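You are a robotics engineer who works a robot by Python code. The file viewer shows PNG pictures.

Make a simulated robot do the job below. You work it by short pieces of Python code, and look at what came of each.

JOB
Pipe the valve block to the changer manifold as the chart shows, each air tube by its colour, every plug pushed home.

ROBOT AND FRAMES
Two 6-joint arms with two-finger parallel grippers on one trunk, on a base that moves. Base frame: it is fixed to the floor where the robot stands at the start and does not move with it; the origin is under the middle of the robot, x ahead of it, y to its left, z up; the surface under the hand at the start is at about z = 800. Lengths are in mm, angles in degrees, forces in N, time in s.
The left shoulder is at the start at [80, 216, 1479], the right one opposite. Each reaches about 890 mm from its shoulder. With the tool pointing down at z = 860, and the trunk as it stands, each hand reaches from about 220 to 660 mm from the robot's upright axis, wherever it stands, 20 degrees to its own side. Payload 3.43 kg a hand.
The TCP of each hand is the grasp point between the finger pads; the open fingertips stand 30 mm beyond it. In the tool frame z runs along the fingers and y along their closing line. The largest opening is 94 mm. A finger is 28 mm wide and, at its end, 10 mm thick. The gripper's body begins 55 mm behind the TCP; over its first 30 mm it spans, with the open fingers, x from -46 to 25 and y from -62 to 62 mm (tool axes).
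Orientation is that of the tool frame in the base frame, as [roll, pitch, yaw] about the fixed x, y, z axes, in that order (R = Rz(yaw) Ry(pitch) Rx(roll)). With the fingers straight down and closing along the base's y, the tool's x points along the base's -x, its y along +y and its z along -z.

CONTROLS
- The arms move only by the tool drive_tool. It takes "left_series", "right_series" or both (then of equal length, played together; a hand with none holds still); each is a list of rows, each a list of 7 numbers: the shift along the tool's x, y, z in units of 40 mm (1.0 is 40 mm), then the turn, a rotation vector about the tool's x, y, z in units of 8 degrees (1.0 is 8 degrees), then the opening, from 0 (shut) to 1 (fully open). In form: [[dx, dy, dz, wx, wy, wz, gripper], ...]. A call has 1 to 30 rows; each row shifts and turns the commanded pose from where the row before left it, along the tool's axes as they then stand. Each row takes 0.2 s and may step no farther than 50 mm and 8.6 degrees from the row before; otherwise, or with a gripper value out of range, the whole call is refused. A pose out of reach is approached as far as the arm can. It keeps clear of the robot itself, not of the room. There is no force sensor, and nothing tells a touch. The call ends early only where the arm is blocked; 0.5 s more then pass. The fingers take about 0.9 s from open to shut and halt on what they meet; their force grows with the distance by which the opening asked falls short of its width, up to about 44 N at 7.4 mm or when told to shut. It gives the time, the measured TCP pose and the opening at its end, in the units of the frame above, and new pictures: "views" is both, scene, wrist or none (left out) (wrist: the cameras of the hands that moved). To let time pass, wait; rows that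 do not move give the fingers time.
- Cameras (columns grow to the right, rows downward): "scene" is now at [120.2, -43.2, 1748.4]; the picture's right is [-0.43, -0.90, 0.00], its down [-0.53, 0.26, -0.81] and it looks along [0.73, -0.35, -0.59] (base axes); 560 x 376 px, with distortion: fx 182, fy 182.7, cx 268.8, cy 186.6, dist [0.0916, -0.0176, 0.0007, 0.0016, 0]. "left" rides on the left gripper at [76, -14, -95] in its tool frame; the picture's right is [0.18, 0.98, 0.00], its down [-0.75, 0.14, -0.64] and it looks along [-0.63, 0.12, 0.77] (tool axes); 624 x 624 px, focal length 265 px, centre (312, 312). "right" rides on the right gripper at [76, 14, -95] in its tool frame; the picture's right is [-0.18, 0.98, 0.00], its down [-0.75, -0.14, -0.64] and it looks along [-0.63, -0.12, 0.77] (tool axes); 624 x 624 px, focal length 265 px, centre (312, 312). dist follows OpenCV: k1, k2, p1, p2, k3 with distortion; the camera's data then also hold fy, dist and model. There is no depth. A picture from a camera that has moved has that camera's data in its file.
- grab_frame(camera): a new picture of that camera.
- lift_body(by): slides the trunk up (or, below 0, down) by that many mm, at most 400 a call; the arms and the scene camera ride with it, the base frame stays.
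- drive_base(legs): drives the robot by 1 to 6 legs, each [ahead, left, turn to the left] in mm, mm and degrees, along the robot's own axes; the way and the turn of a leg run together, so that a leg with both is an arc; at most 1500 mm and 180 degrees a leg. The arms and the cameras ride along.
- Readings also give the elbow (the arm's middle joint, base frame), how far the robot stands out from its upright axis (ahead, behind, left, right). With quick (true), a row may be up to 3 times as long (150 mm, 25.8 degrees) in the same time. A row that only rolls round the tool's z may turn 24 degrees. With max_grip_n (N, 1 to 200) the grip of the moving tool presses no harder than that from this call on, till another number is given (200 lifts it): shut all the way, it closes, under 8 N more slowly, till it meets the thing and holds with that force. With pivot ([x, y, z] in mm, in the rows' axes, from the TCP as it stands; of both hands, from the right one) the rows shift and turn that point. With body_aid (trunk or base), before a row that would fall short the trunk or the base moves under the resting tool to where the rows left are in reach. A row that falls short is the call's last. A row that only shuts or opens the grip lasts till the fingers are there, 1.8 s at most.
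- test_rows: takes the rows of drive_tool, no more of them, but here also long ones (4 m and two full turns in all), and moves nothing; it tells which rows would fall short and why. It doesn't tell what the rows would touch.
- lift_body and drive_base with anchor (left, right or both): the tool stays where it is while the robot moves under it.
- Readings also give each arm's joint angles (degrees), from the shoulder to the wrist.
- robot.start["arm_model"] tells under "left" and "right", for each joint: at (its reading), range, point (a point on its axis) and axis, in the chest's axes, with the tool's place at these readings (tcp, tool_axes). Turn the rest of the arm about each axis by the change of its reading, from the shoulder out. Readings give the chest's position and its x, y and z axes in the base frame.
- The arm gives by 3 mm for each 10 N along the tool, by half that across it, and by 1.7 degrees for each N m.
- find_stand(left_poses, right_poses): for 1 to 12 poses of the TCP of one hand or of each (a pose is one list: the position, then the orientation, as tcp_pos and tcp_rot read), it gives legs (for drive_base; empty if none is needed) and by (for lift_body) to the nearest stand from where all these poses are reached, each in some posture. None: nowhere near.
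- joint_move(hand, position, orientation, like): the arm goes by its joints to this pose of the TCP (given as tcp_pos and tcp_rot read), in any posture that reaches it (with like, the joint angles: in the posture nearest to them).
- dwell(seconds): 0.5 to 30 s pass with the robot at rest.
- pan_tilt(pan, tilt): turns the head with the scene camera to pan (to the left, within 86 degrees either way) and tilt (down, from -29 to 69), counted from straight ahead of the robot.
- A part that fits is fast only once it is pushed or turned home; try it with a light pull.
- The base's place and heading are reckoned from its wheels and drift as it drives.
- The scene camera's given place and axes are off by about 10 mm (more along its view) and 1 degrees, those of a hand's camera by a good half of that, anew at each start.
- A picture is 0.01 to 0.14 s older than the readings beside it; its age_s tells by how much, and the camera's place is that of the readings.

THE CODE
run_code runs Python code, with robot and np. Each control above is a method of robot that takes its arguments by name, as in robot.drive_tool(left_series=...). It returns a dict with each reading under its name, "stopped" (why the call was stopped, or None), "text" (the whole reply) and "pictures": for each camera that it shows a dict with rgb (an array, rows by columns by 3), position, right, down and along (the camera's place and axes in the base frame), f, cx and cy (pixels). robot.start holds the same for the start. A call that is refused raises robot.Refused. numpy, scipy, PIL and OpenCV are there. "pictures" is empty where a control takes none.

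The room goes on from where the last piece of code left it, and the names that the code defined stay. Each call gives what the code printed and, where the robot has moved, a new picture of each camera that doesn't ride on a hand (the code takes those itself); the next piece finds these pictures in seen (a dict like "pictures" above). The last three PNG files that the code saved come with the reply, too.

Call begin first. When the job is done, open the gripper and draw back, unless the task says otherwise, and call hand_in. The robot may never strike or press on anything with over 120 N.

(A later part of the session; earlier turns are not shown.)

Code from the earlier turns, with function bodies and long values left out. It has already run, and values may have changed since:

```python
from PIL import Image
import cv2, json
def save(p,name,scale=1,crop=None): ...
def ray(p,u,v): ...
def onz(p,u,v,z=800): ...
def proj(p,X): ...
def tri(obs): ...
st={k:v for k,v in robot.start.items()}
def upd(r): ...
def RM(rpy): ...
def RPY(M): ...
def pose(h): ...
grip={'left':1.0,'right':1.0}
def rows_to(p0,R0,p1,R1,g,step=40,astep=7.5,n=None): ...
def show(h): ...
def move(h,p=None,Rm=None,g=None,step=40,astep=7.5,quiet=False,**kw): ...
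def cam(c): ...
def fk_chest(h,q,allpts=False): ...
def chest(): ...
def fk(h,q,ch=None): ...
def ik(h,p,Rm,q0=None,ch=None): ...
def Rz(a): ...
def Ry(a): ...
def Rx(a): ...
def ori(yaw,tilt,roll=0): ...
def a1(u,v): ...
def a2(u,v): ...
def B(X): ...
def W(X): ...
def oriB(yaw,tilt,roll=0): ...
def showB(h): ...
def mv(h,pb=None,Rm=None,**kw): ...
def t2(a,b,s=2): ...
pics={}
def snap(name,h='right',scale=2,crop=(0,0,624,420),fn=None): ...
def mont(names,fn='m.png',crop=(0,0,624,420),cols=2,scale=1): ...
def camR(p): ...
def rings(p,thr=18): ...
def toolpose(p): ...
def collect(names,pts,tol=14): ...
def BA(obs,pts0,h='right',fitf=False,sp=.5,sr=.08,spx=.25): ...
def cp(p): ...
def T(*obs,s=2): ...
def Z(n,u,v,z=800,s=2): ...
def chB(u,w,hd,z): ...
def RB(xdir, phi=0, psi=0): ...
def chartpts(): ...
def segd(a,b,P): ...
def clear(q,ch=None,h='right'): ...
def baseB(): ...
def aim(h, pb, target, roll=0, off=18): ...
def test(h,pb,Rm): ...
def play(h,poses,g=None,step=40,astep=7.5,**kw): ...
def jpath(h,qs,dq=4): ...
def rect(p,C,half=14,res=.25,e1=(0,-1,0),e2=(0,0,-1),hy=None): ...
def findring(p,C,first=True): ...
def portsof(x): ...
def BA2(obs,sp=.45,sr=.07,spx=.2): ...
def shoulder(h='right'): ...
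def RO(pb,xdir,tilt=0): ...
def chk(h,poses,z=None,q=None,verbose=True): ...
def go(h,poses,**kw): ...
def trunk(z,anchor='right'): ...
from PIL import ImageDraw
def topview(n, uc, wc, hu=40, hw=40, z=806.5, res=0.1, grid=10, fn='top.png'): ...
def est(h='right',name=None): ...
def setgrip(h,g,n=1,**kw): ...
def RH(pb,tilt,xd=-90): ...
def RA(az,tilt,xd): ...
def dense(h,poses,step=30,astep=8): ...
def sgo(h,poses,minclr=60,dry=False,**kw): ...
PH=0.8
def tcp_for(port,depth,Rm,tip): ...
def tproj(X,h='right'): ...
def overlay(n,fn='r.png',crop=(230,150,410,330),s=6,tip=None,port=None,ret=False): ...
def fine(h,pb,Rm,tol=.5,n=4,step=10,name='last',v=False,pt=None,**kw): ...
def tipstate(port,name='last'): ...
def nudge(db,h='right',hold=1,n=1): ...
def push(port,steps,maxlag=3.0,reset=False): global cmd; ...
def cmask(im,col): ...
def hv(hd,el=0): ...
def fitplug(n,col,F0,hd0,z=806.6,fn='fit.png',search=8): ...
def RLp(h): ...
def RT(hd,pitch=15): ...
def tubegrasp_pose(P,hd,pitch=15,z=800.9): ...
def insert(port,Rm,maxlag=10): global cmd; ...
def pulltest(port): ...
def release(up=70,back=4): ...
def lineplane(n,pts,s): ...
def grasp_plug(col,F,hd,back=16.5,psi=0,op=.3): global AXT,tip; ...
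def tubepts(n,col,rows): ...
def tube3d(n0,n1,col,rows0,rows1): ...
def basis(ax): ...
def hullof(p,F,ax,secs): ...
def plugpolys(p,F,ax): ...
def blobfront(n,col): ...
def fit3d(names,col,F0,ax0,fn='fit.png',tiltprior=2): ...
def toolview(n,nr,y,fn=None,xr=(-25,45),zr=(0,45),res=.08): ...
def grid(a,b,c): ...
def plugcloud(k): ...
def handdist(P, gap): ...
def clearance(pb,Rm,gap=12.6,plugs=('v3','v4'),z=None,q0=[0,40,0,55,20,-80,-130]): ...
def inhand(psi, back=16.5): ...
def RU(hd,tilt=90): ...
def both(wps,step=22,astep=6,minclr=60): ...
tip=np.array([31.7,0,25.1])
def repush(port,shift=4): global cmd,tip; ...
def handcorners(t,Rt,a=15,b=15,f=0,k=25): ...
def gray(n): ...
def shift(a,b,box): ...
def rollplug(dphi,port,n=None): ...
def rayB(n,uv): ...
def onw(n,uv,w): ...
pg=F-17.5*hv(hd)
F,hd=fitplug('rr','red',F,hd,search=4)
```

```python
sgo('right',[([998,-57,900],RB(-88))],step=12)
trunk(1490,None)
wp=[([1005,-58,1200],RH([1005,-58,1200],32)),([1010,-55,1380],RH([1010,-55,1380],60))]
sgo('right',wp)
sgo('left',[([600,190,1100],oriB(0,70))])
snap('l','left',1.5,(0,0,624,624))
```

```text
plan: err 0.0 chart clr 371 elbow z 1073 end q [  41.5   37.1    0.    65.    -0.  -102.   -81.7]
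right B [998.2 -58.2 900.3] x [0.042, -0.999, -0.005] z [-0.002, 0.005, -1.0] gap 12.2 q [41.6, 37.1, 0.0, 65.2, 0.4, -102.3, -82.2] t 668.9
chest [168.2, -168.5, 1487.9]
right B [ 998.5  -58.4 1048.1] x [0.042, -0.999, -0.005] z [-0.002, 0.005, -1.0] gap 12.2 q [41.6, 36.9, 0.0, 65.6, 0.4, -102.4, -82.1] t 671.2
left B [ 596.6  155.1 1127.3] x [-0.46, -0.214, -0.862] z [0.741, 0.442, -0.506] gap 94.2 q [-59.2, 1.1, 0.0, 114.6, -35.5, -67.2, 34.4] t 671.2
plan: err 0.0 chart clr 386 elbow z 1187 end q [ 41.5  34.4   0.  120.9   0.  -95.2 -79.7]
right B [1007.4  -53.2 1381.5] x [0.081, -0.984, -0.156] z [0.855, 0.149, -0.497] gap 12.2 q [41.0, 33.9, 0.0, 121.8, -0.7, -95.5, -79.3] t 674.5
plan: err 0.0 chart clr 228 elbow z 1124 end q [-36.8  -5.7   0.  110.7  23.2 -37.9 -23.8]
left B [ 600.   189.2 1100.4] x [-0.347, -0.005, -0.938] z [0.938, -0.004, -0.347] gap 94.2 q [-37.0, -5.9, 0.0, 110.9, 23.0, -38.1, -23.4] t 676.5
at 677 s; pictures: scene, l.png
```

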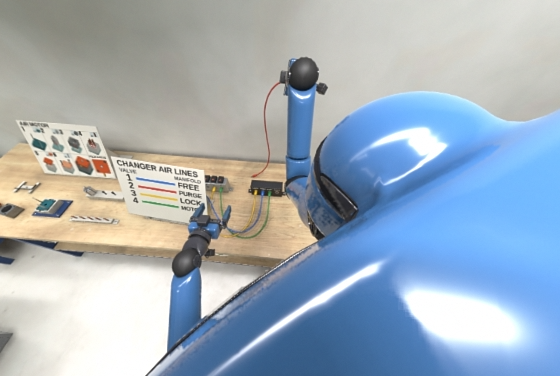

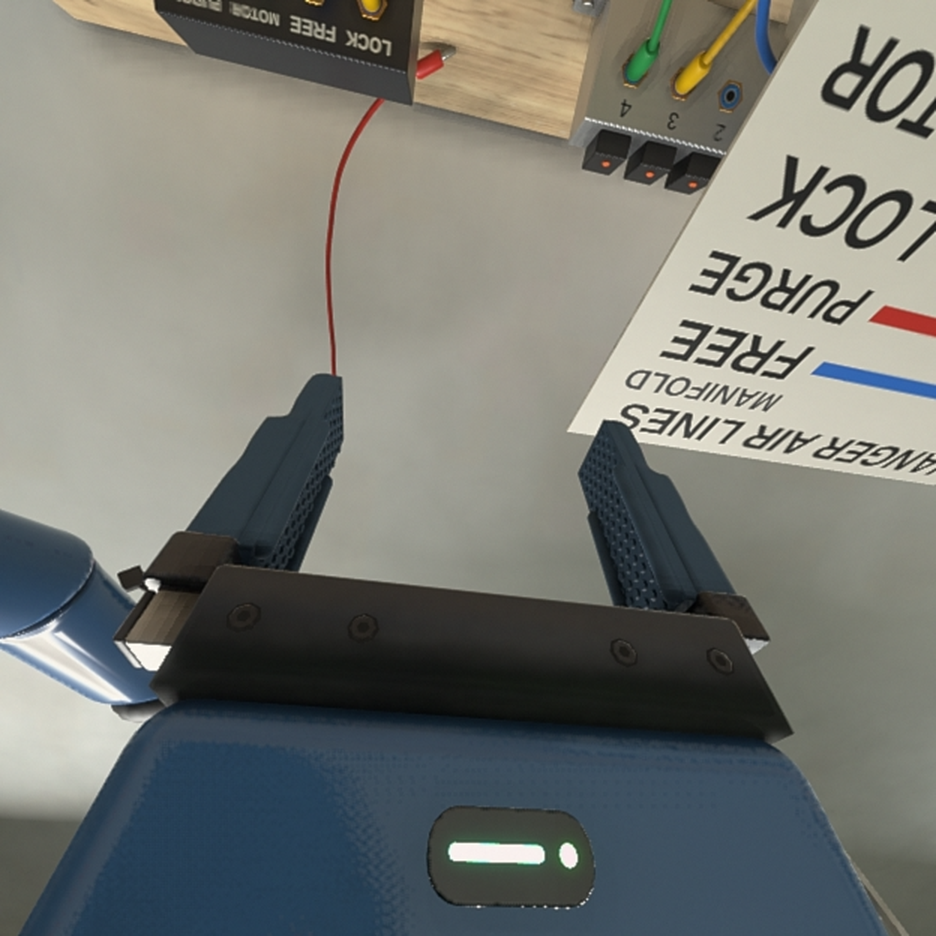

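```python
sgo('right',[([1010,0,1530],RH([1010,0,1530],85))],step=18)
snap('l0','left',1.2,(0,0,624,420))
sgo('right',[([940,10,1540],RA(42,85,-62)),([875,-15,1540],RA(55,88,-40))],step=10,astep=3)
sgo('left',[([600,200,1080],oriB(-30,75))]);upd(robot.dwell(seconds=2))
snap('la','left',1.5,(0,0,624,420))
sgo('left',[([640,110,1080],oriB(-10,75))])
snap('lb','left',1.5,(0,0,624,420))
```

```text
plan: err 0.0 chart clr 411 elbow z 1215 end q [ 36.2  43.1   0.  122.9   0.  -81.  -74.5]
right B [1011.     1.  1526.4] x [0.24, -0.934, -0.264] z [0.96, 0.269, -0.079] gap 12.2 q [36.1, 42.4, 0.0, 123.1, 0.0, -80.2, -74.6] t 680.8
plan: err 0.0 chart clr 424 elbow z 1233 end q [ 56.1  39.7   0.  136.4  59.3 -90.  -88.4]
right B [ 873.4  -14.7 1542.8] x [0.813, -0.574, -0.096] z [0.573, 0.819, -0.038] gap 12.2 q [56.4, 40.0, 0.0, 136.9, 59.5, -90.6, -87.1] t 686.0
plan: err 0.0 chart clr 199 elbow z 1124 end q [-21.6   3.5   0.   93.9  69.2 -63.7 -73.6]
left B [ 598.8  199.8 1080.5] x [-0.223, 0.132, -0.966] z [0.838, -0.481, -0.259] gap 94.2 q [-21.4, 3.1, 0.0, 94.3, 69.2, -63.8, -73.9] t 688.1
plan: err 0.0 chart clr 203 elbow z 1125 end q [-45.8  -1.7   0.   99.9  34.4 -28.  -35.4]
left B [ 639.3  109.5 1080.7] x [-0.254, 0.05, -0.966] z [0.951, -0.167, -0.259] gap 94.2 q [-45.9, -2.2, 0.0, 100.4, 34.3, -28.0, -35.5] t 692.9
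at 694 s; pictures: scene, l0.png, la.png, lb.png
```

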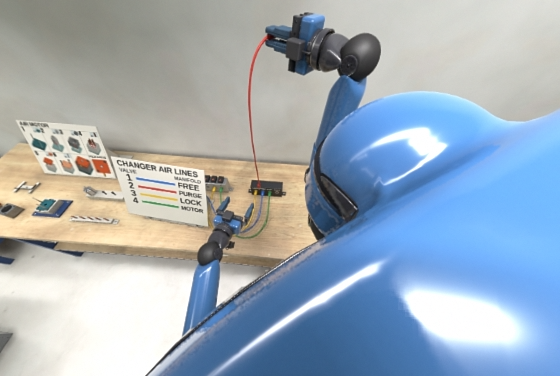

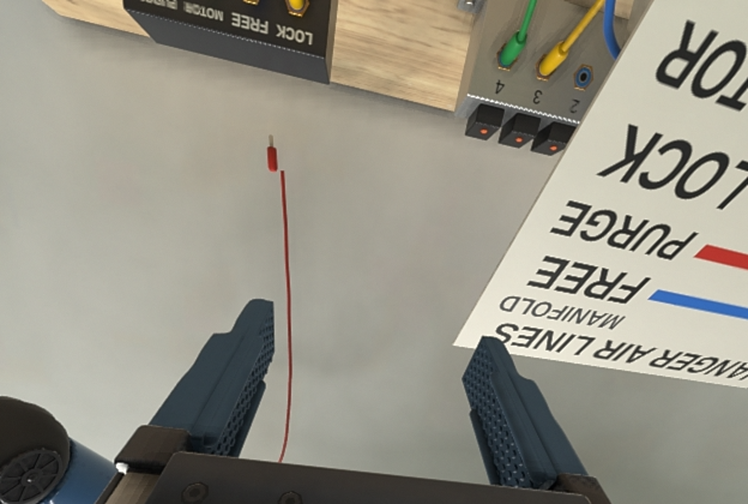

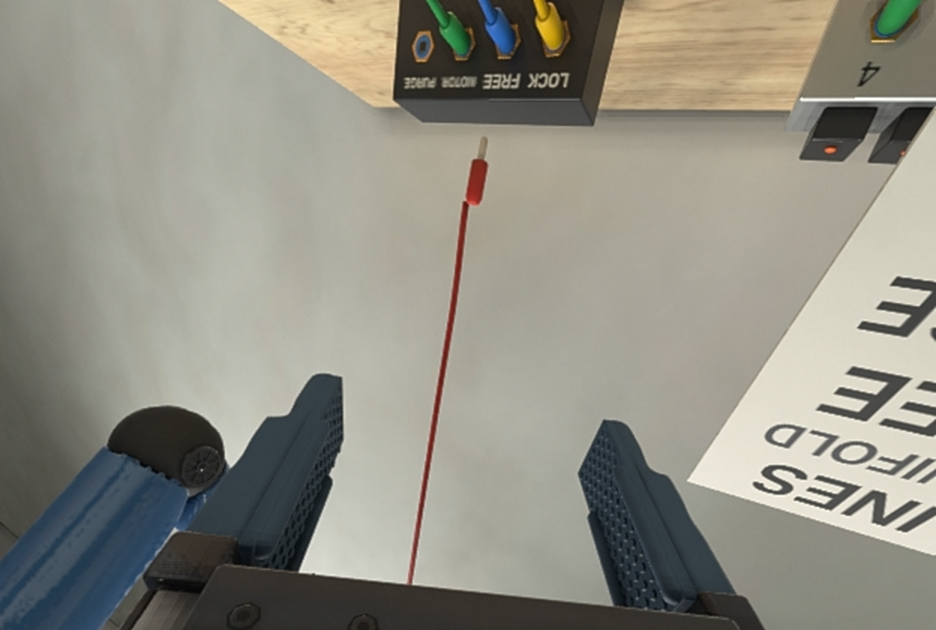

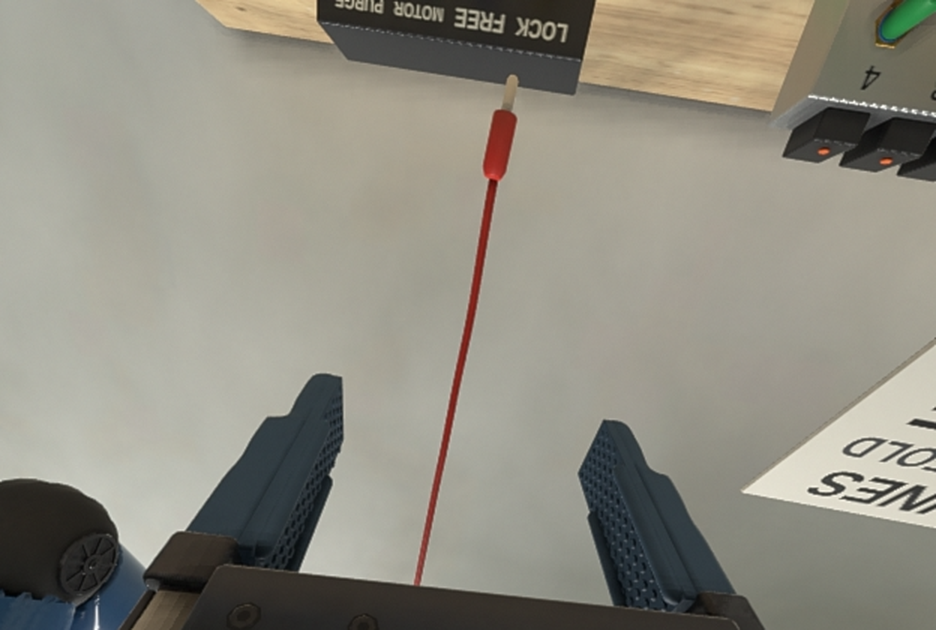

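```python
upd(robot.dwell(seconds=8))
snap('lb','left',1.5,(0,0,624,420))
sgo('left',[([600,200,1080],oriB(-30,75))]);upd(robot.dwell(seconds=.5))
snap('la','left',1.5,(0,0,624,420))
X=tube3d('lb','la','red',range(125,380,20),range(138,385,1));print(X)
```

```text
plan: err 0.0 chart clr 199 elbow z 1125 end q [-21.5   3.5   0.   93.9  69.2 -63.7 -73.6]
left B [ 600.9  199.8 1080.1] x [-0.22, 0.122, -0.968] z [0.84, -0.48, -0.252] gap 94.2 q [-21.7, 2.9, 0.0, 94.3, 69.5, -63.2, -73.7] t 705.4
[[ 818.5   67.5  971.     0.2]
 [ 818.2   67.7  986.9    0.2]
 [ 818.1   68.3 1004.     0.1]
 [ 817.8   68.9 1021.9    0.1]
 [ 818.8   68.8 1041.6    0.3]
 [ 817.2   68.9 1061.6    0.1]
 [ 816.    68.9 1082.6    0.2]
 [ 815.7   68.5 1105.7    0.1]
 [ 814.2   68.6 1129.7    0.1]
 [ 814.3   68.  1155.8    0. ]
 [ 814.6   67.3 1183.7    0.2]
 [ 812.7   67.3 1213.2    0.4]
 [ 812.5   67.2 1244.6    0.1]]
at 706 s; pictures: scene, lb.png, la.png
```

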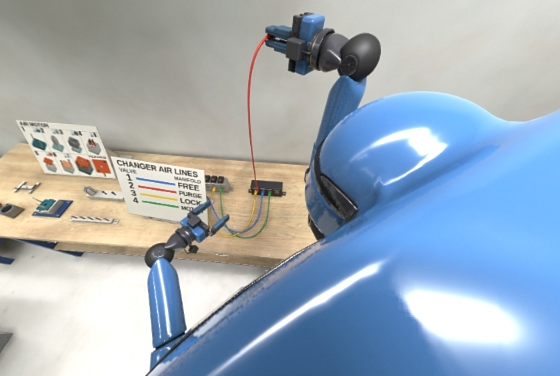

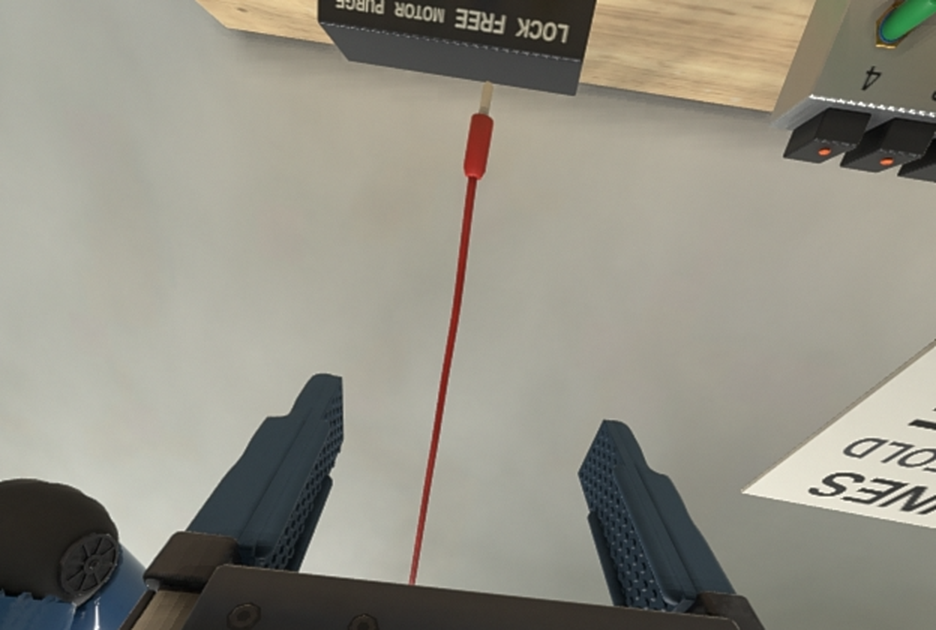

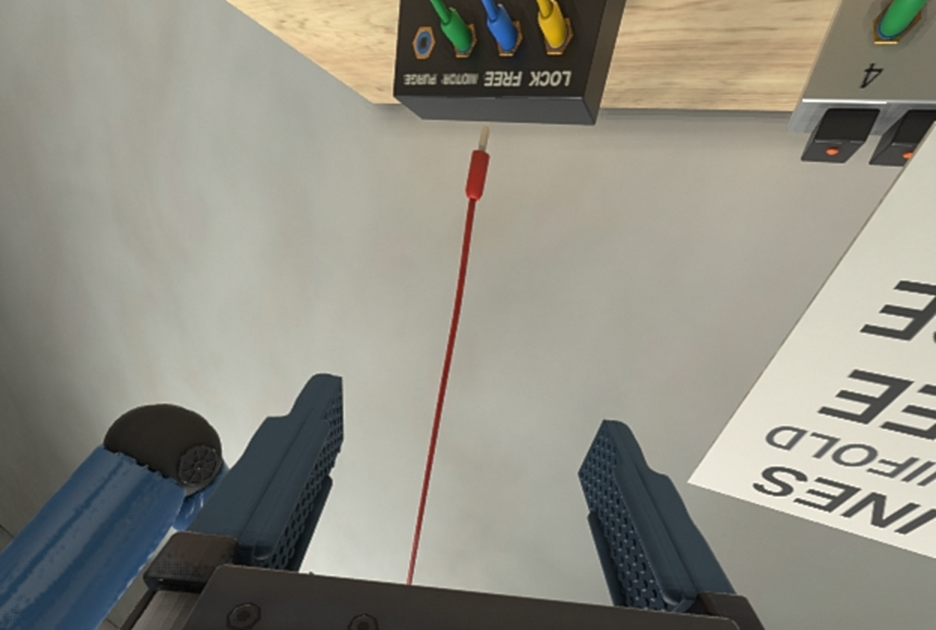

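```python
trunk(1400,'both')
G=np.array([816,69,1085.]);grip['left']=.7
zl=B(RU(-45,88)[:,2])
sgo('left',[([660,140,1085],oriB(-25,80,-60)),([700,145,1085],oriB(-35,85,-120)),(G-95*zl,RU(-45,88))])
upd(robot.dwell(seconds=3))
p=snap('lc','left',1.5,(0,0,624,624));pc=cp('lc')
I=Image.open('lc.png');d=ImageDraw.Draw(I)
for x in X[:,:3].tolist()+[G]:
    uv=proj(pc,W(x))*1.5;d.ellipse([uv[0]-3,uv[1]-3,uv[0]+3,uv[1]+3],outline=(0,255,255))
I.save('lc.png')
```

```text
chest [168.1, -168.8, 1405.0]
right B [ 874.1  -15.5 1543.6] x [0.813, -0.574, -0.096] z [0.573, 0.819, -0.038] gap 12.2 q [56.3, 55.8, 0.0, 131.6, 60.0, -96.0, -77.9] t 707.7
left B [ 601.   198.3 1081.9] x [-0.225, 0.128, -0.966] z [0.835, -0.486, -0.259] gap 94.2 q [-21.6, 5.2, 0.0, 107.4, 63.3, -69.8, -58.5] t 707.7
plan: err 0.0 chart clr 111 elbow z 1048 end q [-32.8  29.8   0.   64.5  85.7 -64.2  95.7]
left B [ 747.   136.4 1087.1] x [0.022, -0.022, 1.0] z [0.707, -0.707, -0.031] gap 66.0 q [-32.7, 29.3, 0.0, 65.2, 85.8, -64.3, 95.8] t 713.5
at 716 s; pictures: scene, lc.png
```

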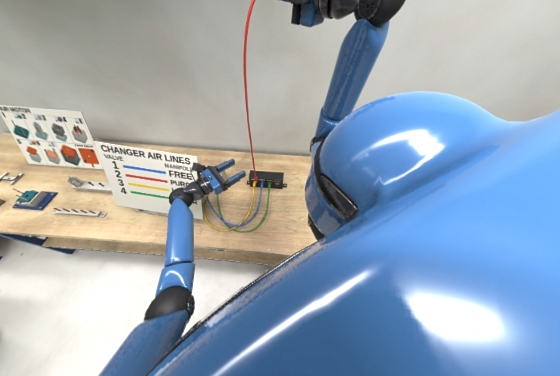

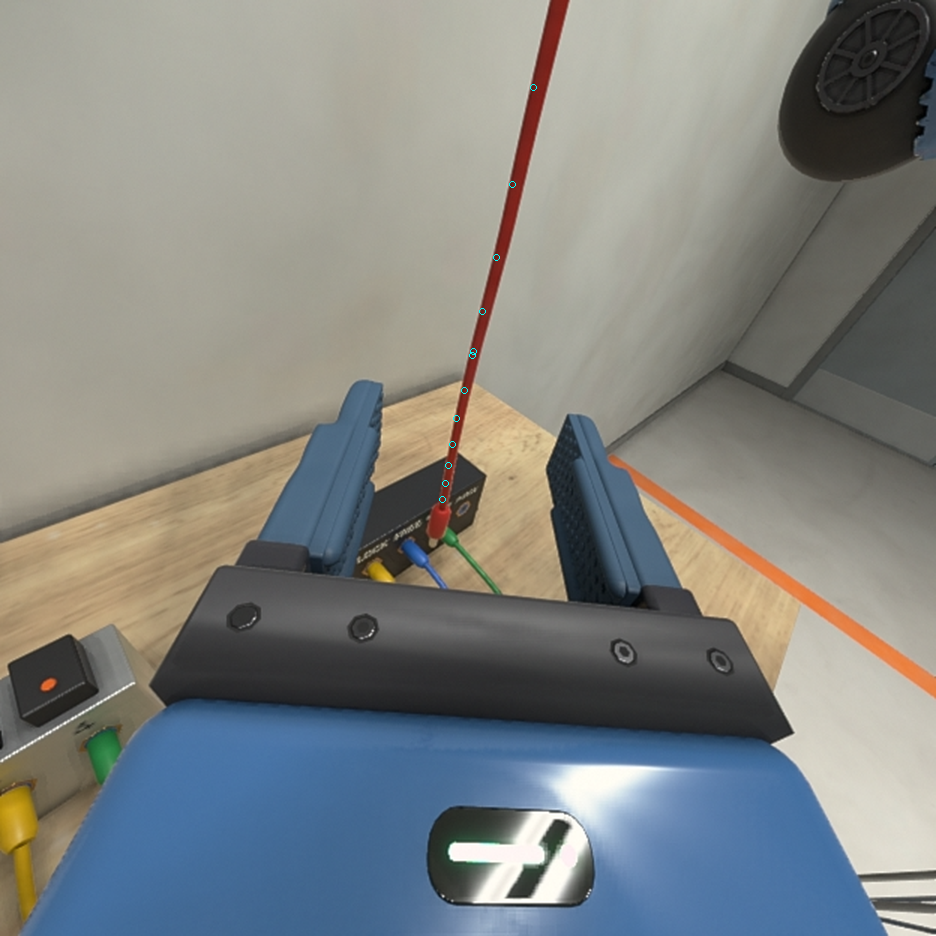

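```python
Rl=RU(-45,76);zl=B(Rl[:,2]);grip['left']=.45
sgo('left',[(G-60*zl,Rl),(G-19*zl,Rl)],step=10,minclr=50)
snap('lc0','left',1.5,(100,100,520,420))
setgrip('left',0,2,max_grip_n=20);upd(robot.dwell(seconds=.8));print(st['left_finger_gap'])
snap('lc','left',1.5,(100,100,520,420))
```

```text
plan: err 0.0 chart clr 118 elbow z 1115 end q [-40.2  38.1   0.   57.9  69.9 -59.5 105.7]
left B [ 804.    83.2 1090.4] x [0.173, -0.164, 0.971] z [0.689, -0.685, -0.238] gap 42.1 q [-40.3, 37.7, 0.0, 58.7, 69.8, -59.4, 106.6] t 719.0
gap 5.5
5.5
at 723 s; pictures: scene, lc0.png, lc.png
```

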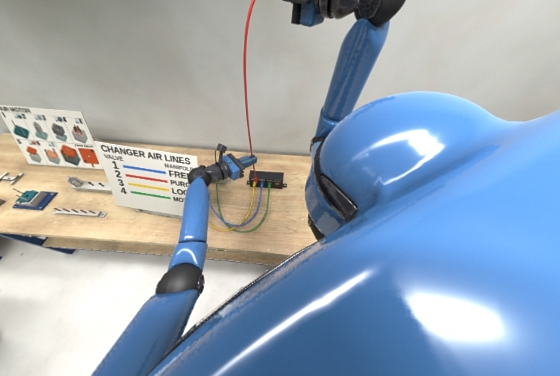

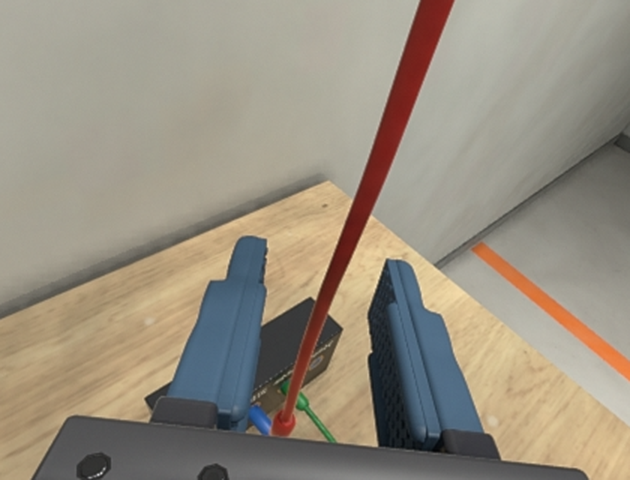

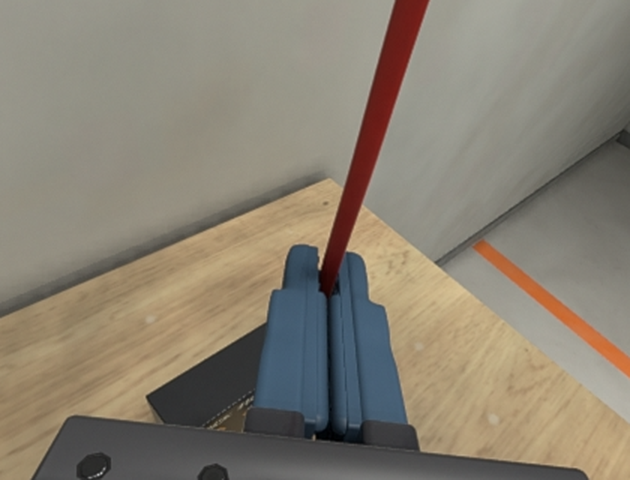

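```python
both([[([720,120,1080],RU(-45,45)),([915,-130,1370],RA(15,68,-70))],
      [([660,130,1020],RU(-50,10)),([870,-240,1170],RA(-10,45,-80))],
      [([645,125,970],RT(95,10)),([810,-270,1000],RA(-18,18,-80))]])
snap('a','right',1.5,(0,0,624,420));snap('l','left',1.5,(0,0,624,420))
```

```text
plan: err 0.0 chart clr 135 elbow z 1120 end q [ -53.7   33.5    0.    71.8  -10.3 -106.3   94.1]
plan: err 0.0 chart clr 477 elbow z 1043 end q [  68.2    0.7    0.   124.3   -0.5 -107.  -116.7]
left B [643.8 125.2 969.9] x [0.084, -0.981, -0.175] z [-0.018, 0.174, -0.984] gap 5.3 q [-53.8, 33.3, 0.0, 72.3, -10.5, -106.6, 94.0] t 729.7
right B [ 812.5 -272.3 1000.2] x [0.153, -0.977, 0.146] z [0.294, -0.096, -0.951] gap 12.2 q [68.7, 1.1, 0.0, 124.0, -0.3, -106.9, -117.2] t 729.7
at 730 s; pictures: scene, a.png, l.png
```

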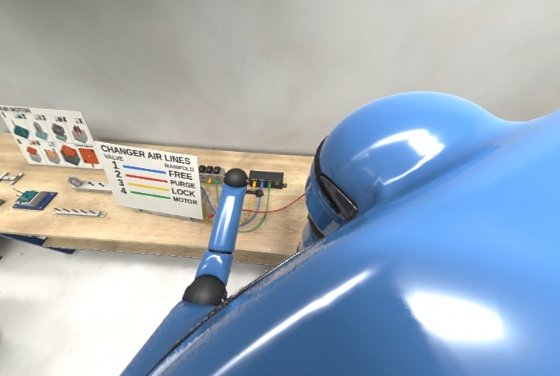

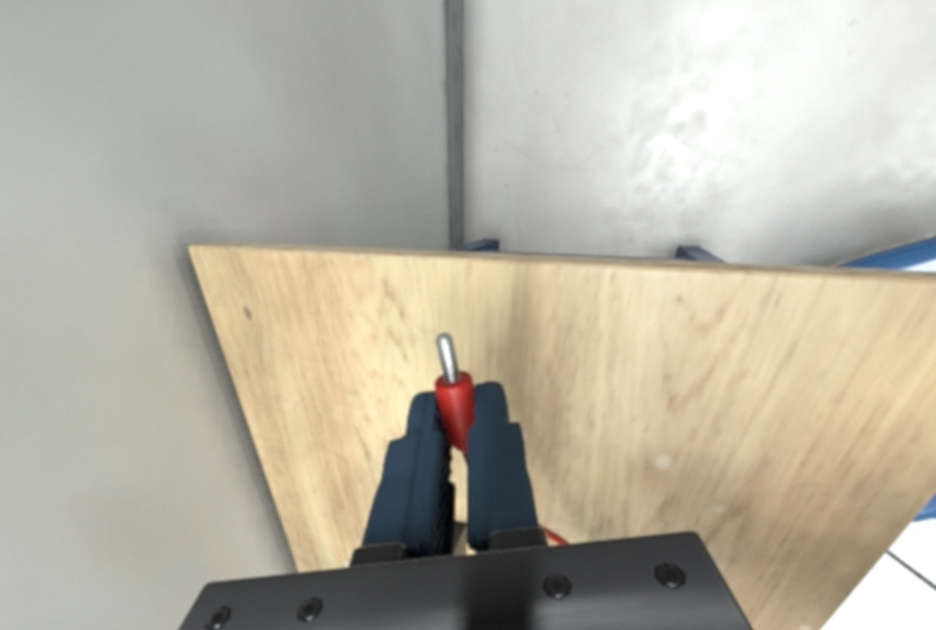

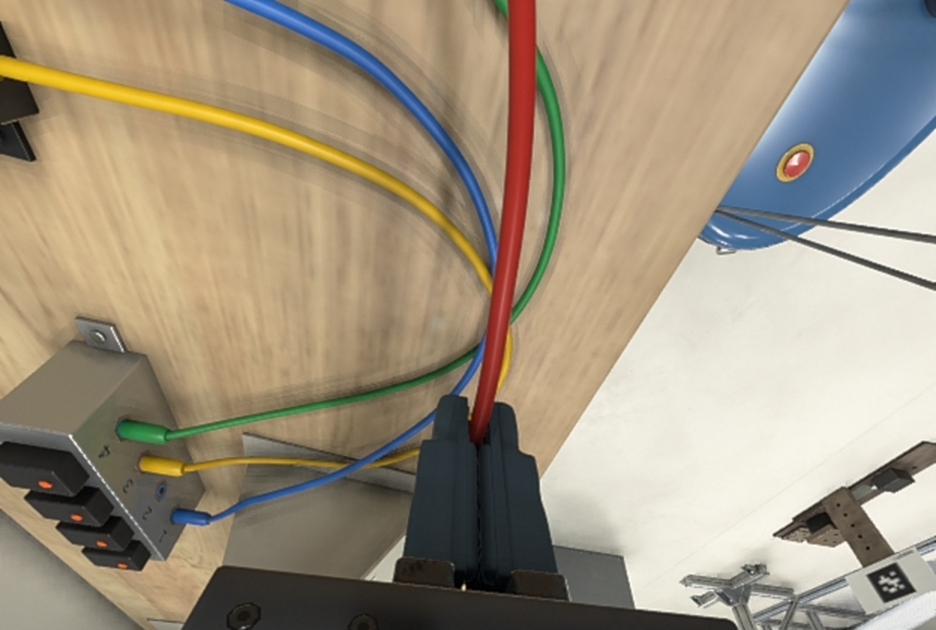

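```python
Rm=RB(PH);pp=tcp_for('purge',-4,Rm,tip);print(pp, chk('right',pp,Rm) if False else '')
q,e=ik('right',W(pp),Rm,[50,10,0,95,0,-100,-160]);print(q,e,[j['range'] for j in robot.start['arm_model']['right']['joints']] if 'joints' in robot.start['arm_model']['right'] else robot.start['arm_model']['right'])
both([[([600,160,960],RT(80,12)),([810,-120,960],RA(5,8,-55))],
      [([550,200,950],RT(55,15)),(pp+[-10,0,60],RB(-5))]])
est('right','last');overlay('last',tip=tip,port='purge',s=4,crop=(200,120,440,330));snap('l','left',1.5,(0,0,624,420))
```

```text
[828.6 -31.4 874.5] 
[  33.6    8.6    0.    93.    -0.  -101.5 -162.7] 2.0380166890026927e-12 {'at': [8.06, 5.95, 0.0, 105.62, 0.0, -111.57, -8.07], 'range': [[-107.0, 107.0], [-66.0, 124.0], [0.0, 0.0], [2.0, 147.0], [-164.0, 164.0], [-115.0, 115.0], [-172.0, 172.0]], 'point': [[79.6, -215.6, 102.1], [79.6, -215.6, 0.2], [90.8, -217.2, -107.9], [153.4, -226.1, -356.4], [260.4, -241.2, -353.4], [459.2, -269.4, -274.0], [459.2, -269.4, -344.0]], 'axis': [[0.0003, 0.0, -1.0], [-0.1403, -0.9901, 0.0], [0.0, 0.0, 0.0], [-0.1403, -0.9901, 0.0], [0.9207, -0.1304, 0.3679], [-0.1403, -0.9901, 0.0], [0.0003, -0.0001, -1.0]], 'slides': [False, False, False, False, False, False, False], 'tcp': [459.3, -269.4, -479.0], 'tool_axes': [[-1.0, 0.0, -0.0003], [0.0, 1.0, -0.0001], [0.0003, -0.0001, -1.0]]}
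plan: err 0.0 chart clr 173 elbow z 1059 end q [ -45.2   12.4    0.   100.4  -11.4 -102.5   44.9]
plan: err 0.0 chart clr 313 elbow z 1043 end q [  33.2    8.8    0.   103.6   -0.  -112.4 -156.4]
left B [550.7 199.6 949.3] x [-0.549, -0.793, -0.264] z [0.152, 0.216, -0.965] gap 5.3 q [-45.3, 12.2, 0.0, 100.7, -11.5, -102.4, 45.2] t 733.6
right B [817.9 -30.4 934.7] x [0.996, -0.087, -0.002] z [-0.002, -0.002, -1.0] gap 12.2 q [33.0, 8.6, 0.0, 104.2, -0.1, -112.9, -156.4] t 733.6
at 735 s; pictures: scene, r.png, l.png
```

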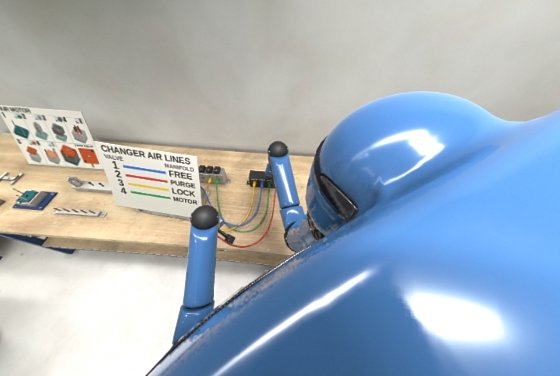

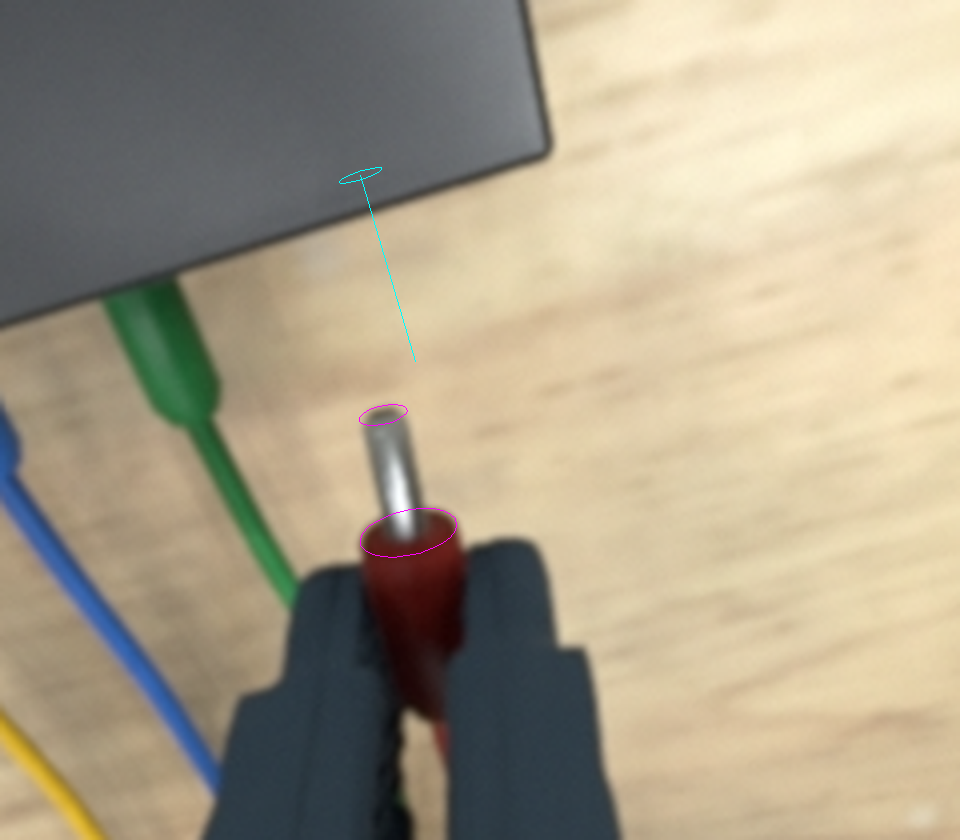

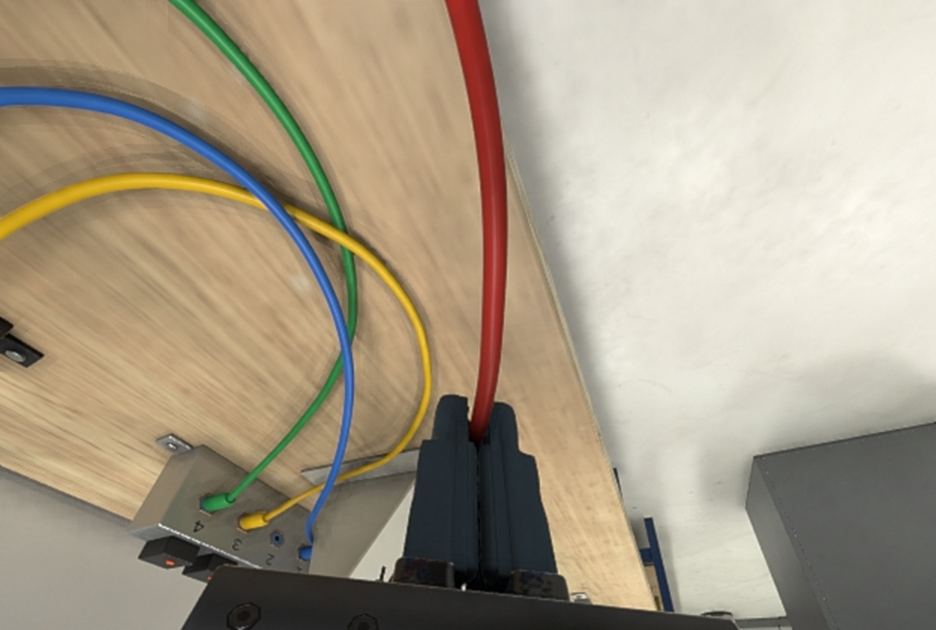

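```python
sgo('right',[(pp+[-6,0,10],Rm),(pp+[-4,0,0],Rm)],step=10)
ok=insert('purge',Rm);print(ok)
```

```text
plan: err 0.0 chart clr 312 elbow z 1051 end q [  33.4    7.9    0.    93.8    0.  -101.7 -162.5]
right B [822.5 -31.4 874.3] x [1.0, 0.012, 0.002] z [0.002, -0.003, -1.0] gap 12.2 q [33.4, 7.6, 0.0, 94.4, -0.2, -101.9, -162.4] t 738.1
fine [828.9 -31.2 874.2] err [-0.3 -0.1  0.2] 0.19 gap 12.2
cmd -1.7 tip [-1.4  0.6 -0.1] ang [-0.1  0. ] lag -0.2 gap 12.2
cmd 0.3 tip [-0.1  1.1 -0.3] ang [-0.1 -0. ] lag 0.4 gap 12.2
cmd 2.3 tip [1.9 0.3 1. ] ang [-0.1 -0. ] lag 0.5 gap 12.2
cmd 4.3 tip [ 3.3 -0.   0.1] ang [-0.1 -0.1] lag 1.0 gap 12.2
cmd 6.3 tip [ 4.5  1.  -0.1] ang [-0.1 -0.2] lag 1.9 gap 12.2
cmd 8.3 tip [ 5.7 -0.4  0.4] ang [-0.  -0.2] lag 2.6 gap 12.2
cmd 10.3 tip [ 8.   0.1 -0.3] ang [-0.1 -0.1] lag 2.3 gap 12.2
cmd 12.3 tip [10.7  0.6  0.1] ang [-0.2 -0.2] lag 1.6 gap 12.2
cmd 14.3 tip [10.7 -0.1  0.3] ang [-0.2 -0.4] lag 3.6 gap 12.2
cmd 16.3 tip [11.4  1.   0.6] ang [-0.2 -0.5] lag 5.0 gap 12.2
cmd 18.3 tip [11.8 -0.3  0.2] ang [-0.2 -0.6] lag 6.5 gap 12.2
cmd 19.8 tip [14.6 -0.   0.6] ang [-0.2 -0.6] lag 5.2 gap 12.2
cmd 21.8 tip [16.2 -0.2  0.1] ang [-0.2 -0.6] lag 5.7 gap 12.2
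cmd 23.8 tip [16.1 -0.7 -0.4] ang [-0.1 -0.8] lag 7.7 gap 12.2
home
True
at 752 s; pictures: scene
```

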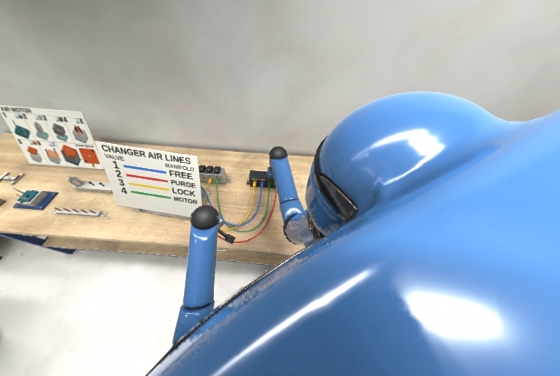

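```python
push('purge',[1.5],maxlag=11)
m=pulltest('purge')
if m>-2.5:
    release(up=70)
    grip['right']=.9
    pr=[811,-11,965];sgo('right',[([825,-25,960],RA(20,15,-30)),(pr,aim('right',pr,[790,170,840]))])
    snap('a','right',2,(0,0,624,420))
```

```text
cmd 25.3 tip [16.1 -0.6 -0.4] ang [-0.1 -0.9] lag 9.2 gap 12.2
cmd 22.4 tip [16.1 -0.6 -0.4] ang [-0.1 -0.9] lag 6.3 gap 12.2
cmd 19.4 tip [16.2  0.3  0.3] ang [-0.1 -0.6] lag 3.2 gap 12.2
cmd 16.5 tip [16.7  0.4  0.5] ang [-0.1 -0.2] lag -0.2 gap 12.2
cmd 13.5 tip [15.8  0.2  0.4] ang [-0.3  0.2] lag -2.3 gap 12.2
moved on pull -0.3
cmd 15.7 tip [16.2 -0.3  0.4] ang [-0.2  0.1] lag -0.5 gap 12.2
gap 23.0
plan: err 0.0 chart clr 316 elbow z 1044 end q [  53.3    3.3    0.   102.7   51.6 -102.4  -79.4]
right B [808.6 -12.4 963.5] x [0.011, -0.64, -0.768] z [-0.015, 0.768, -0.64] gap 84.9 q [53.5, 2.7, 0.0, 103.1, 51.7, -102.2, -79.3] t 763.4
at 763 s; pictures: scene, a.png
```

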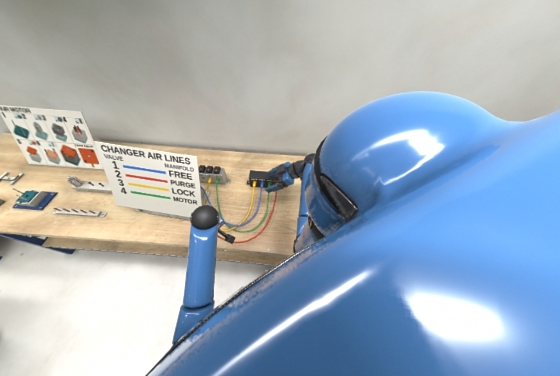

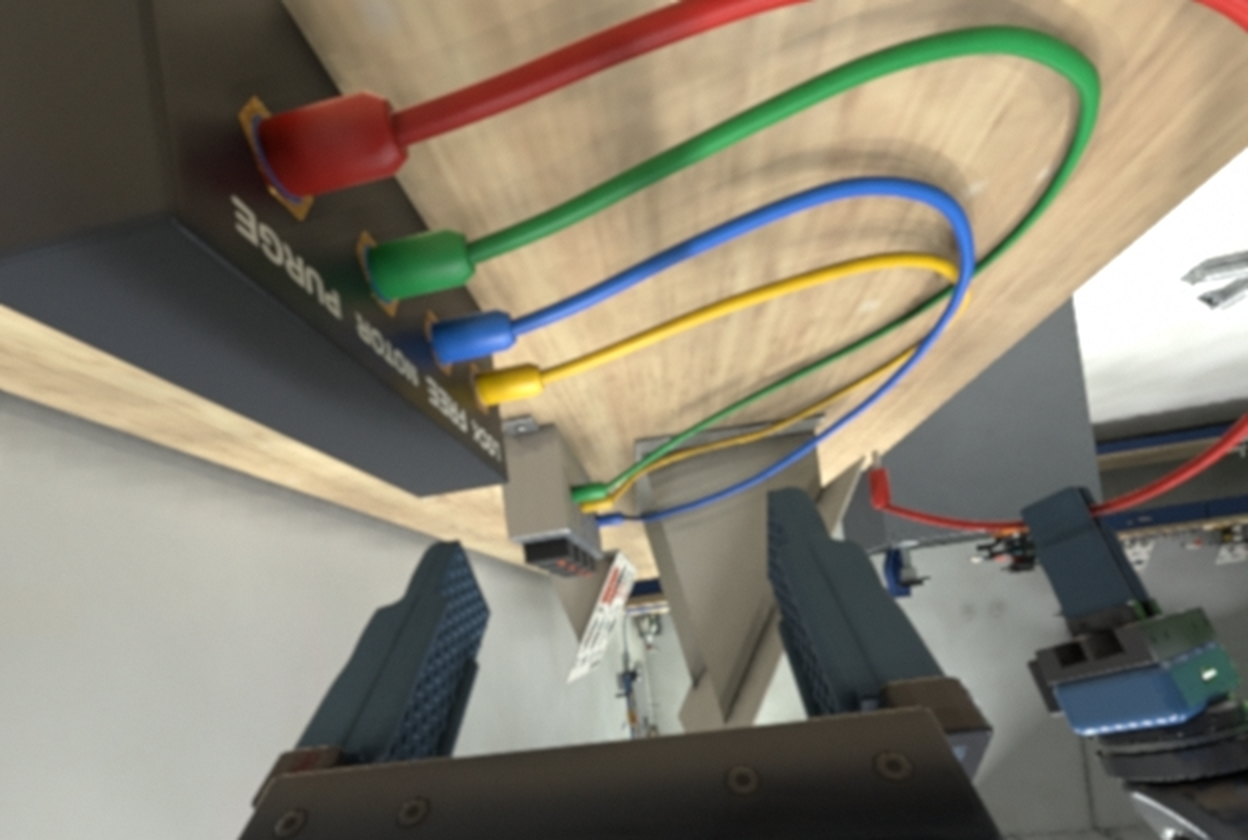

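```python
sgo('left',[([560,185,955],RT(25)),([640,180,950],RT(8)),([705,175,935],RT(-2)),([705,175,908],RT(-2))],minclr=55,step=10,astep=3)
upd(robot.dwell(seconds=2))
snap('a','right',2,(100,60,624,400))
```

```text
plan: err 0.0 chart clr 105 elbow z 1056 end q [-44.7  34.1   0.   59.1   2.4 -78.4  -9.2]
left B [706.5 175.8 908.8] x [-0.965, 0.035, -0.261] z [0.26, -0.011, -0.965] gap 5.3 q [-44.6, 34.4, 0.0, 58.7, 2.5, -78.3, -9.4] t 770.0
at 772 s; pictures: scene, a.png
```

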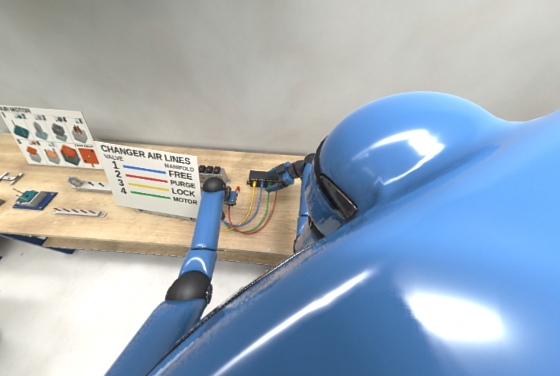

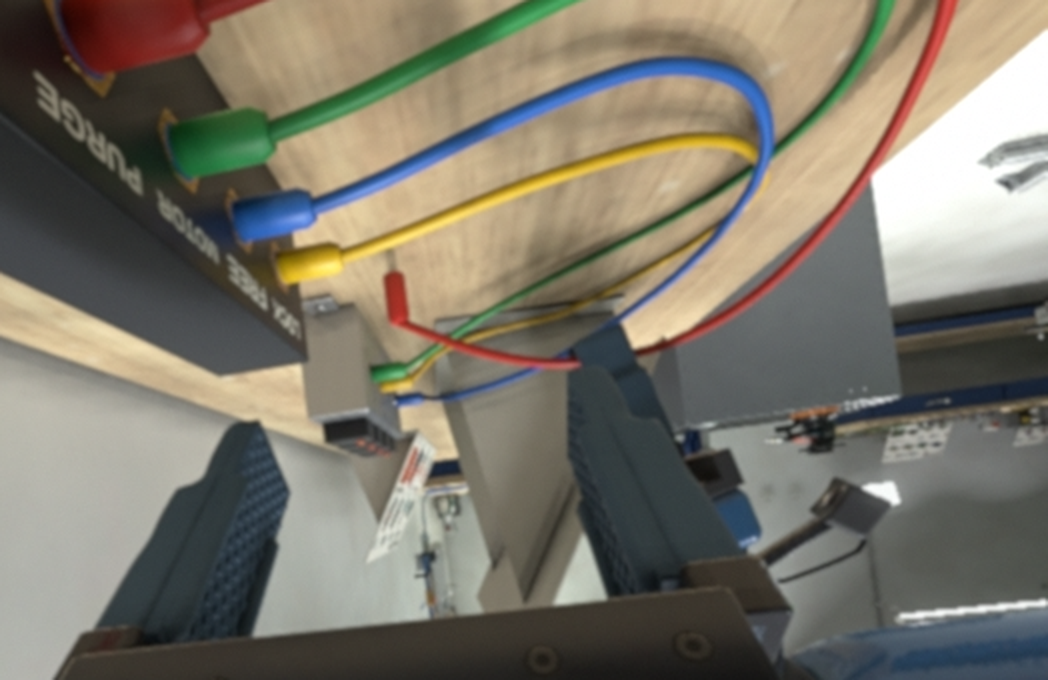

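```python
snap('l2','left',1.5,(0,0,624,420))
def rays(n,col):
    im=np.asarray(pics[n]['rgb']).astype(np.uint8);m=cmask(im,col)>.5;m[370:]=False
    dt=cv2.distanceTransform(m.astype(np.uint8),cv2.DIST_L2,3);sk=(dt>=cv2.dilate(dt,np.ones((3,3)))-.3)&m
    ys,xs=np.nonzero(sk);o=rayB(n,(0,0))[0];return o,np.array([rayB(n,(x+.5,y+.5))[1] for x,y in zip(xs,ys)])
gu,gw,gz=np.meshgrid(np.arange(580,800,2.),np.arange(60,330,2.),np.arange(802,870,2.),indexing='ij');Gd=np.c_[gu.ravel(),gw.ravel(),gz.ravel()]
from scipy.spatial import cKDTree
for col in('blue','green','yellow'):
    e=np.zeros(len(Gd))
    for n in('a','l'):
        o,D=rays(n,col);v=Gd-o;r=np.linalg.norm(v,axis=1);e=np.maximum(e,cKDTree(D).query(v/r[:,None])[0]*r)
    P_=Gd[e<1.6]
    print(col,[(w,np.round(P_[abs(P_[:,1]-w)<3].mean(0)[[0,2]]).tolist()) for w in range(100,300,20) if (abs(P_[:,1]-w)<3).any()])
```

```text
blue [(100, [650.0, 810.0]), (120, [636.0, 815.0]), (140, [630.0, 818.0]), (160, [628.0, 823.0]), (180, [631.0, 828.0]), (200, [638.0, 832.0]), (220, [649.0, 839.0]), (240, [664.0, 845.0]), (260, [682.0, 867.0]), (280, [707.0, 860.0])]
green [(100, [609.0, 804.0]), (120, [607.0, 803.0]), (140, [610.0, 803.0]), (180, [626.0, 803.0]), (200, [639.0, 803.0]), (220, [658.0, 803.0]), (240, [690.0, 807.0]), (260, [735.0, 816.0]), (280, [789.0, 831.0])]
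yellow [(100, [661.0, 824.0]), (120, [637.0, 811.0]), (140, [616.0, 803.0]), (180, [626.0, 803.0]), (200, [637.0, 814.0]), (220, [662.0, 826.0]), (240, [676.0, 822.0]), (260, [628.0, 803.0]), (280, [633.0, 804.0])]
at 772 s; pictures: l2.png
```

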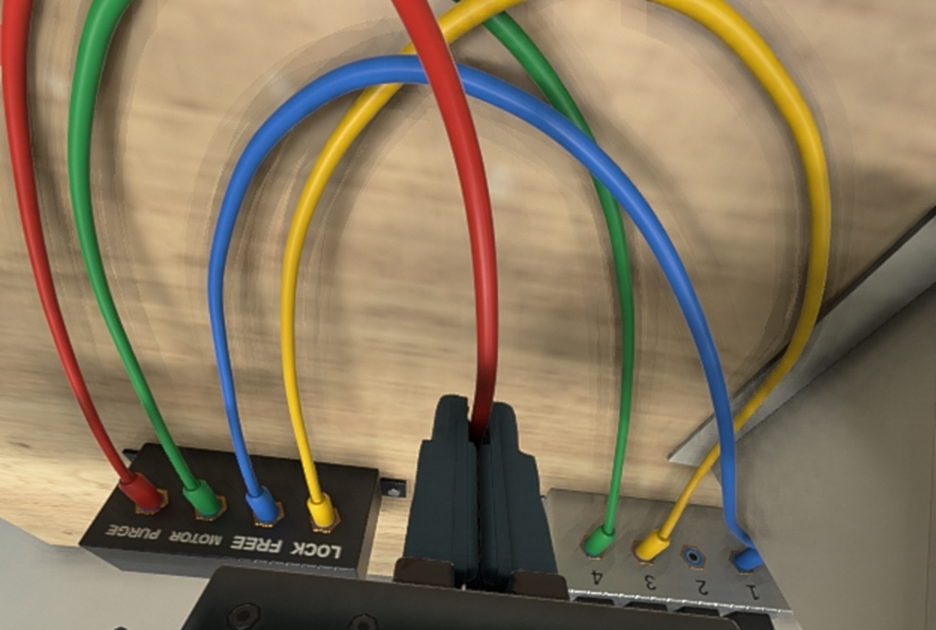

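```python
sgo('left',[([697,176,890],RT(-3)),([678,180,868],RT(-8)),([660,185,847],RT(-9))],minclr=55,step=6,astep=3)
est('right','rr'); save(pics['rr'],'rr.png',2,(100,60,624,400))
F,hd=fitplug('rr','red',[810,185],10,search=16)
```

```text
plan: err 0.0 chart clr 94 elbow z 1097 end q [-42.3  26.7   0.   60.6   4.9 -73.  -19.3]
left B [661.1 183.6 847.6] x [-0.953, 0.149, -0.264] z [0.26, -0.043, -0.965] gap 5.3 q [-42.3, 26.6, 0.0, 60.8, 5.0, -72.9, -19.2] t 775.5
plug red front [810.8 181.1] heading 1.2
at 776 s; pictures: scene, rr.png, fit.png
```

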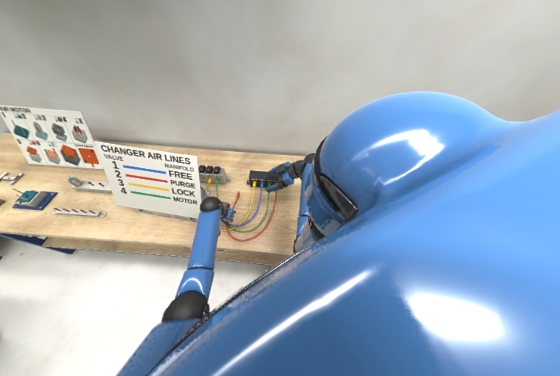

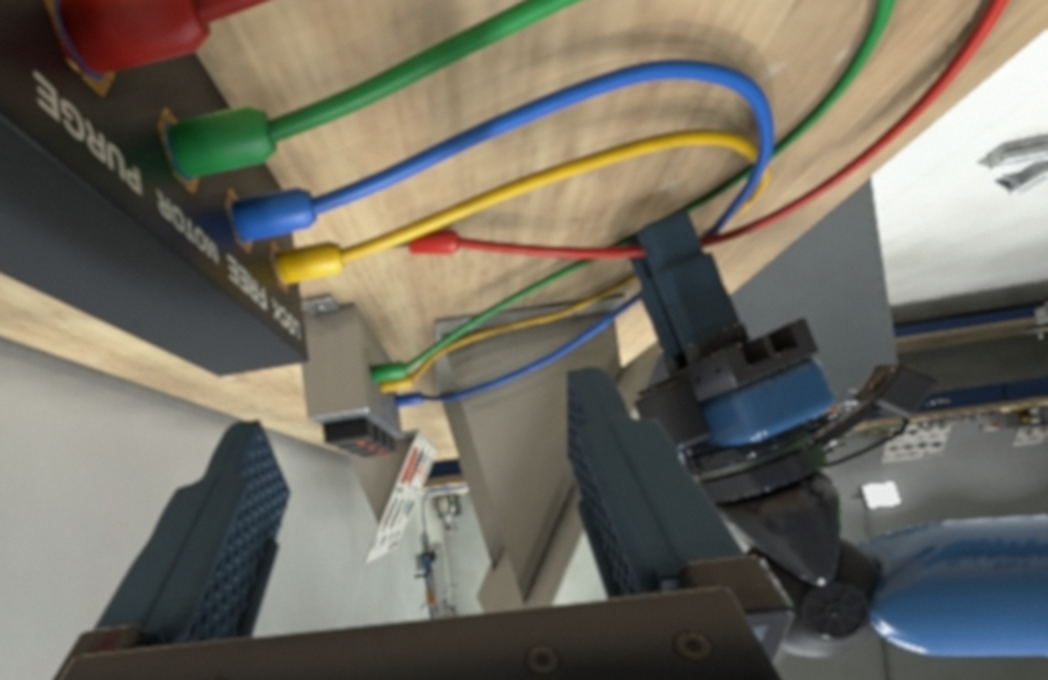

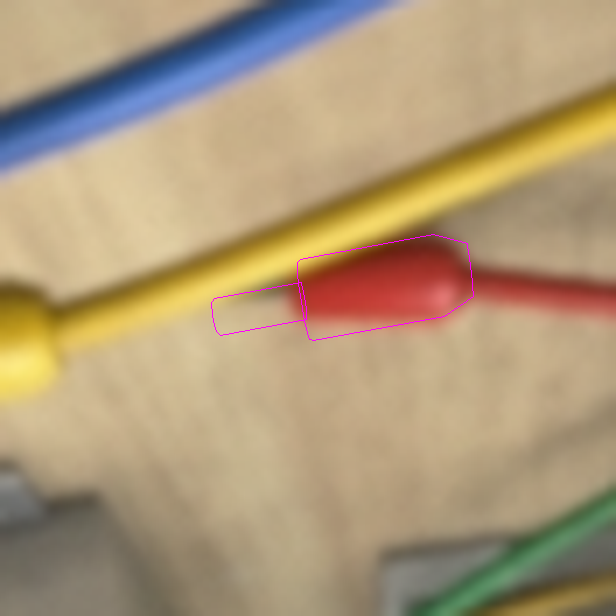

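```python
sgo('left',[([657,186,841],RT(-9,12))],minclr=55,step=6,astep=3)
est('right','r0'); save(pics['r0'],'r0.png',6,(260,140,400,220))
grip['right']=.33
pg=np.array([792,178,890.])
sgo('right',[([820,60,980],RO([820,60,980],-70,10)),([800,140,940],RB(-20)),(pg,RB(0))],minclr=50)
est('right','rr');F,hd=fitplug('rr','red',[808,178],0,search=12); save(pics['rr'],'rr.png',2,(0,0,624,420))
```

```text
plan: err 0.0 chart clr 93 elbow z 1103 end q [-42.5  28.4   0.   57.2   3.9 -74.2 -19. ]
left B [656.  187.6 840.7] x [-0.967, 0.15, -0.206] z [0.204, -0.03, -0.979] gap 5.3 q [-42.4, 28.4, 0.0, 57.2, 3.8, -74.3, -18.9] t 776.4
plan: err 0.0 chart clr 103 elbow z 1045 end q [   7.9   21.2    0.    78.1   -0.   -99.4 -136.2]
right B [790.1 179.4 890.2] x [1.0, 0.007, 0.003] z [0.003, 0.004, -1.0] gap 30.6 q [7.8, 21.1, 0.0, 78.5, 0.2, -99.3, -136.4] t 780.7
plug red front [806.9 172.8] heading 6.3
at 781 s; pictures: scene, r0.png, fit.png, rr.png
```

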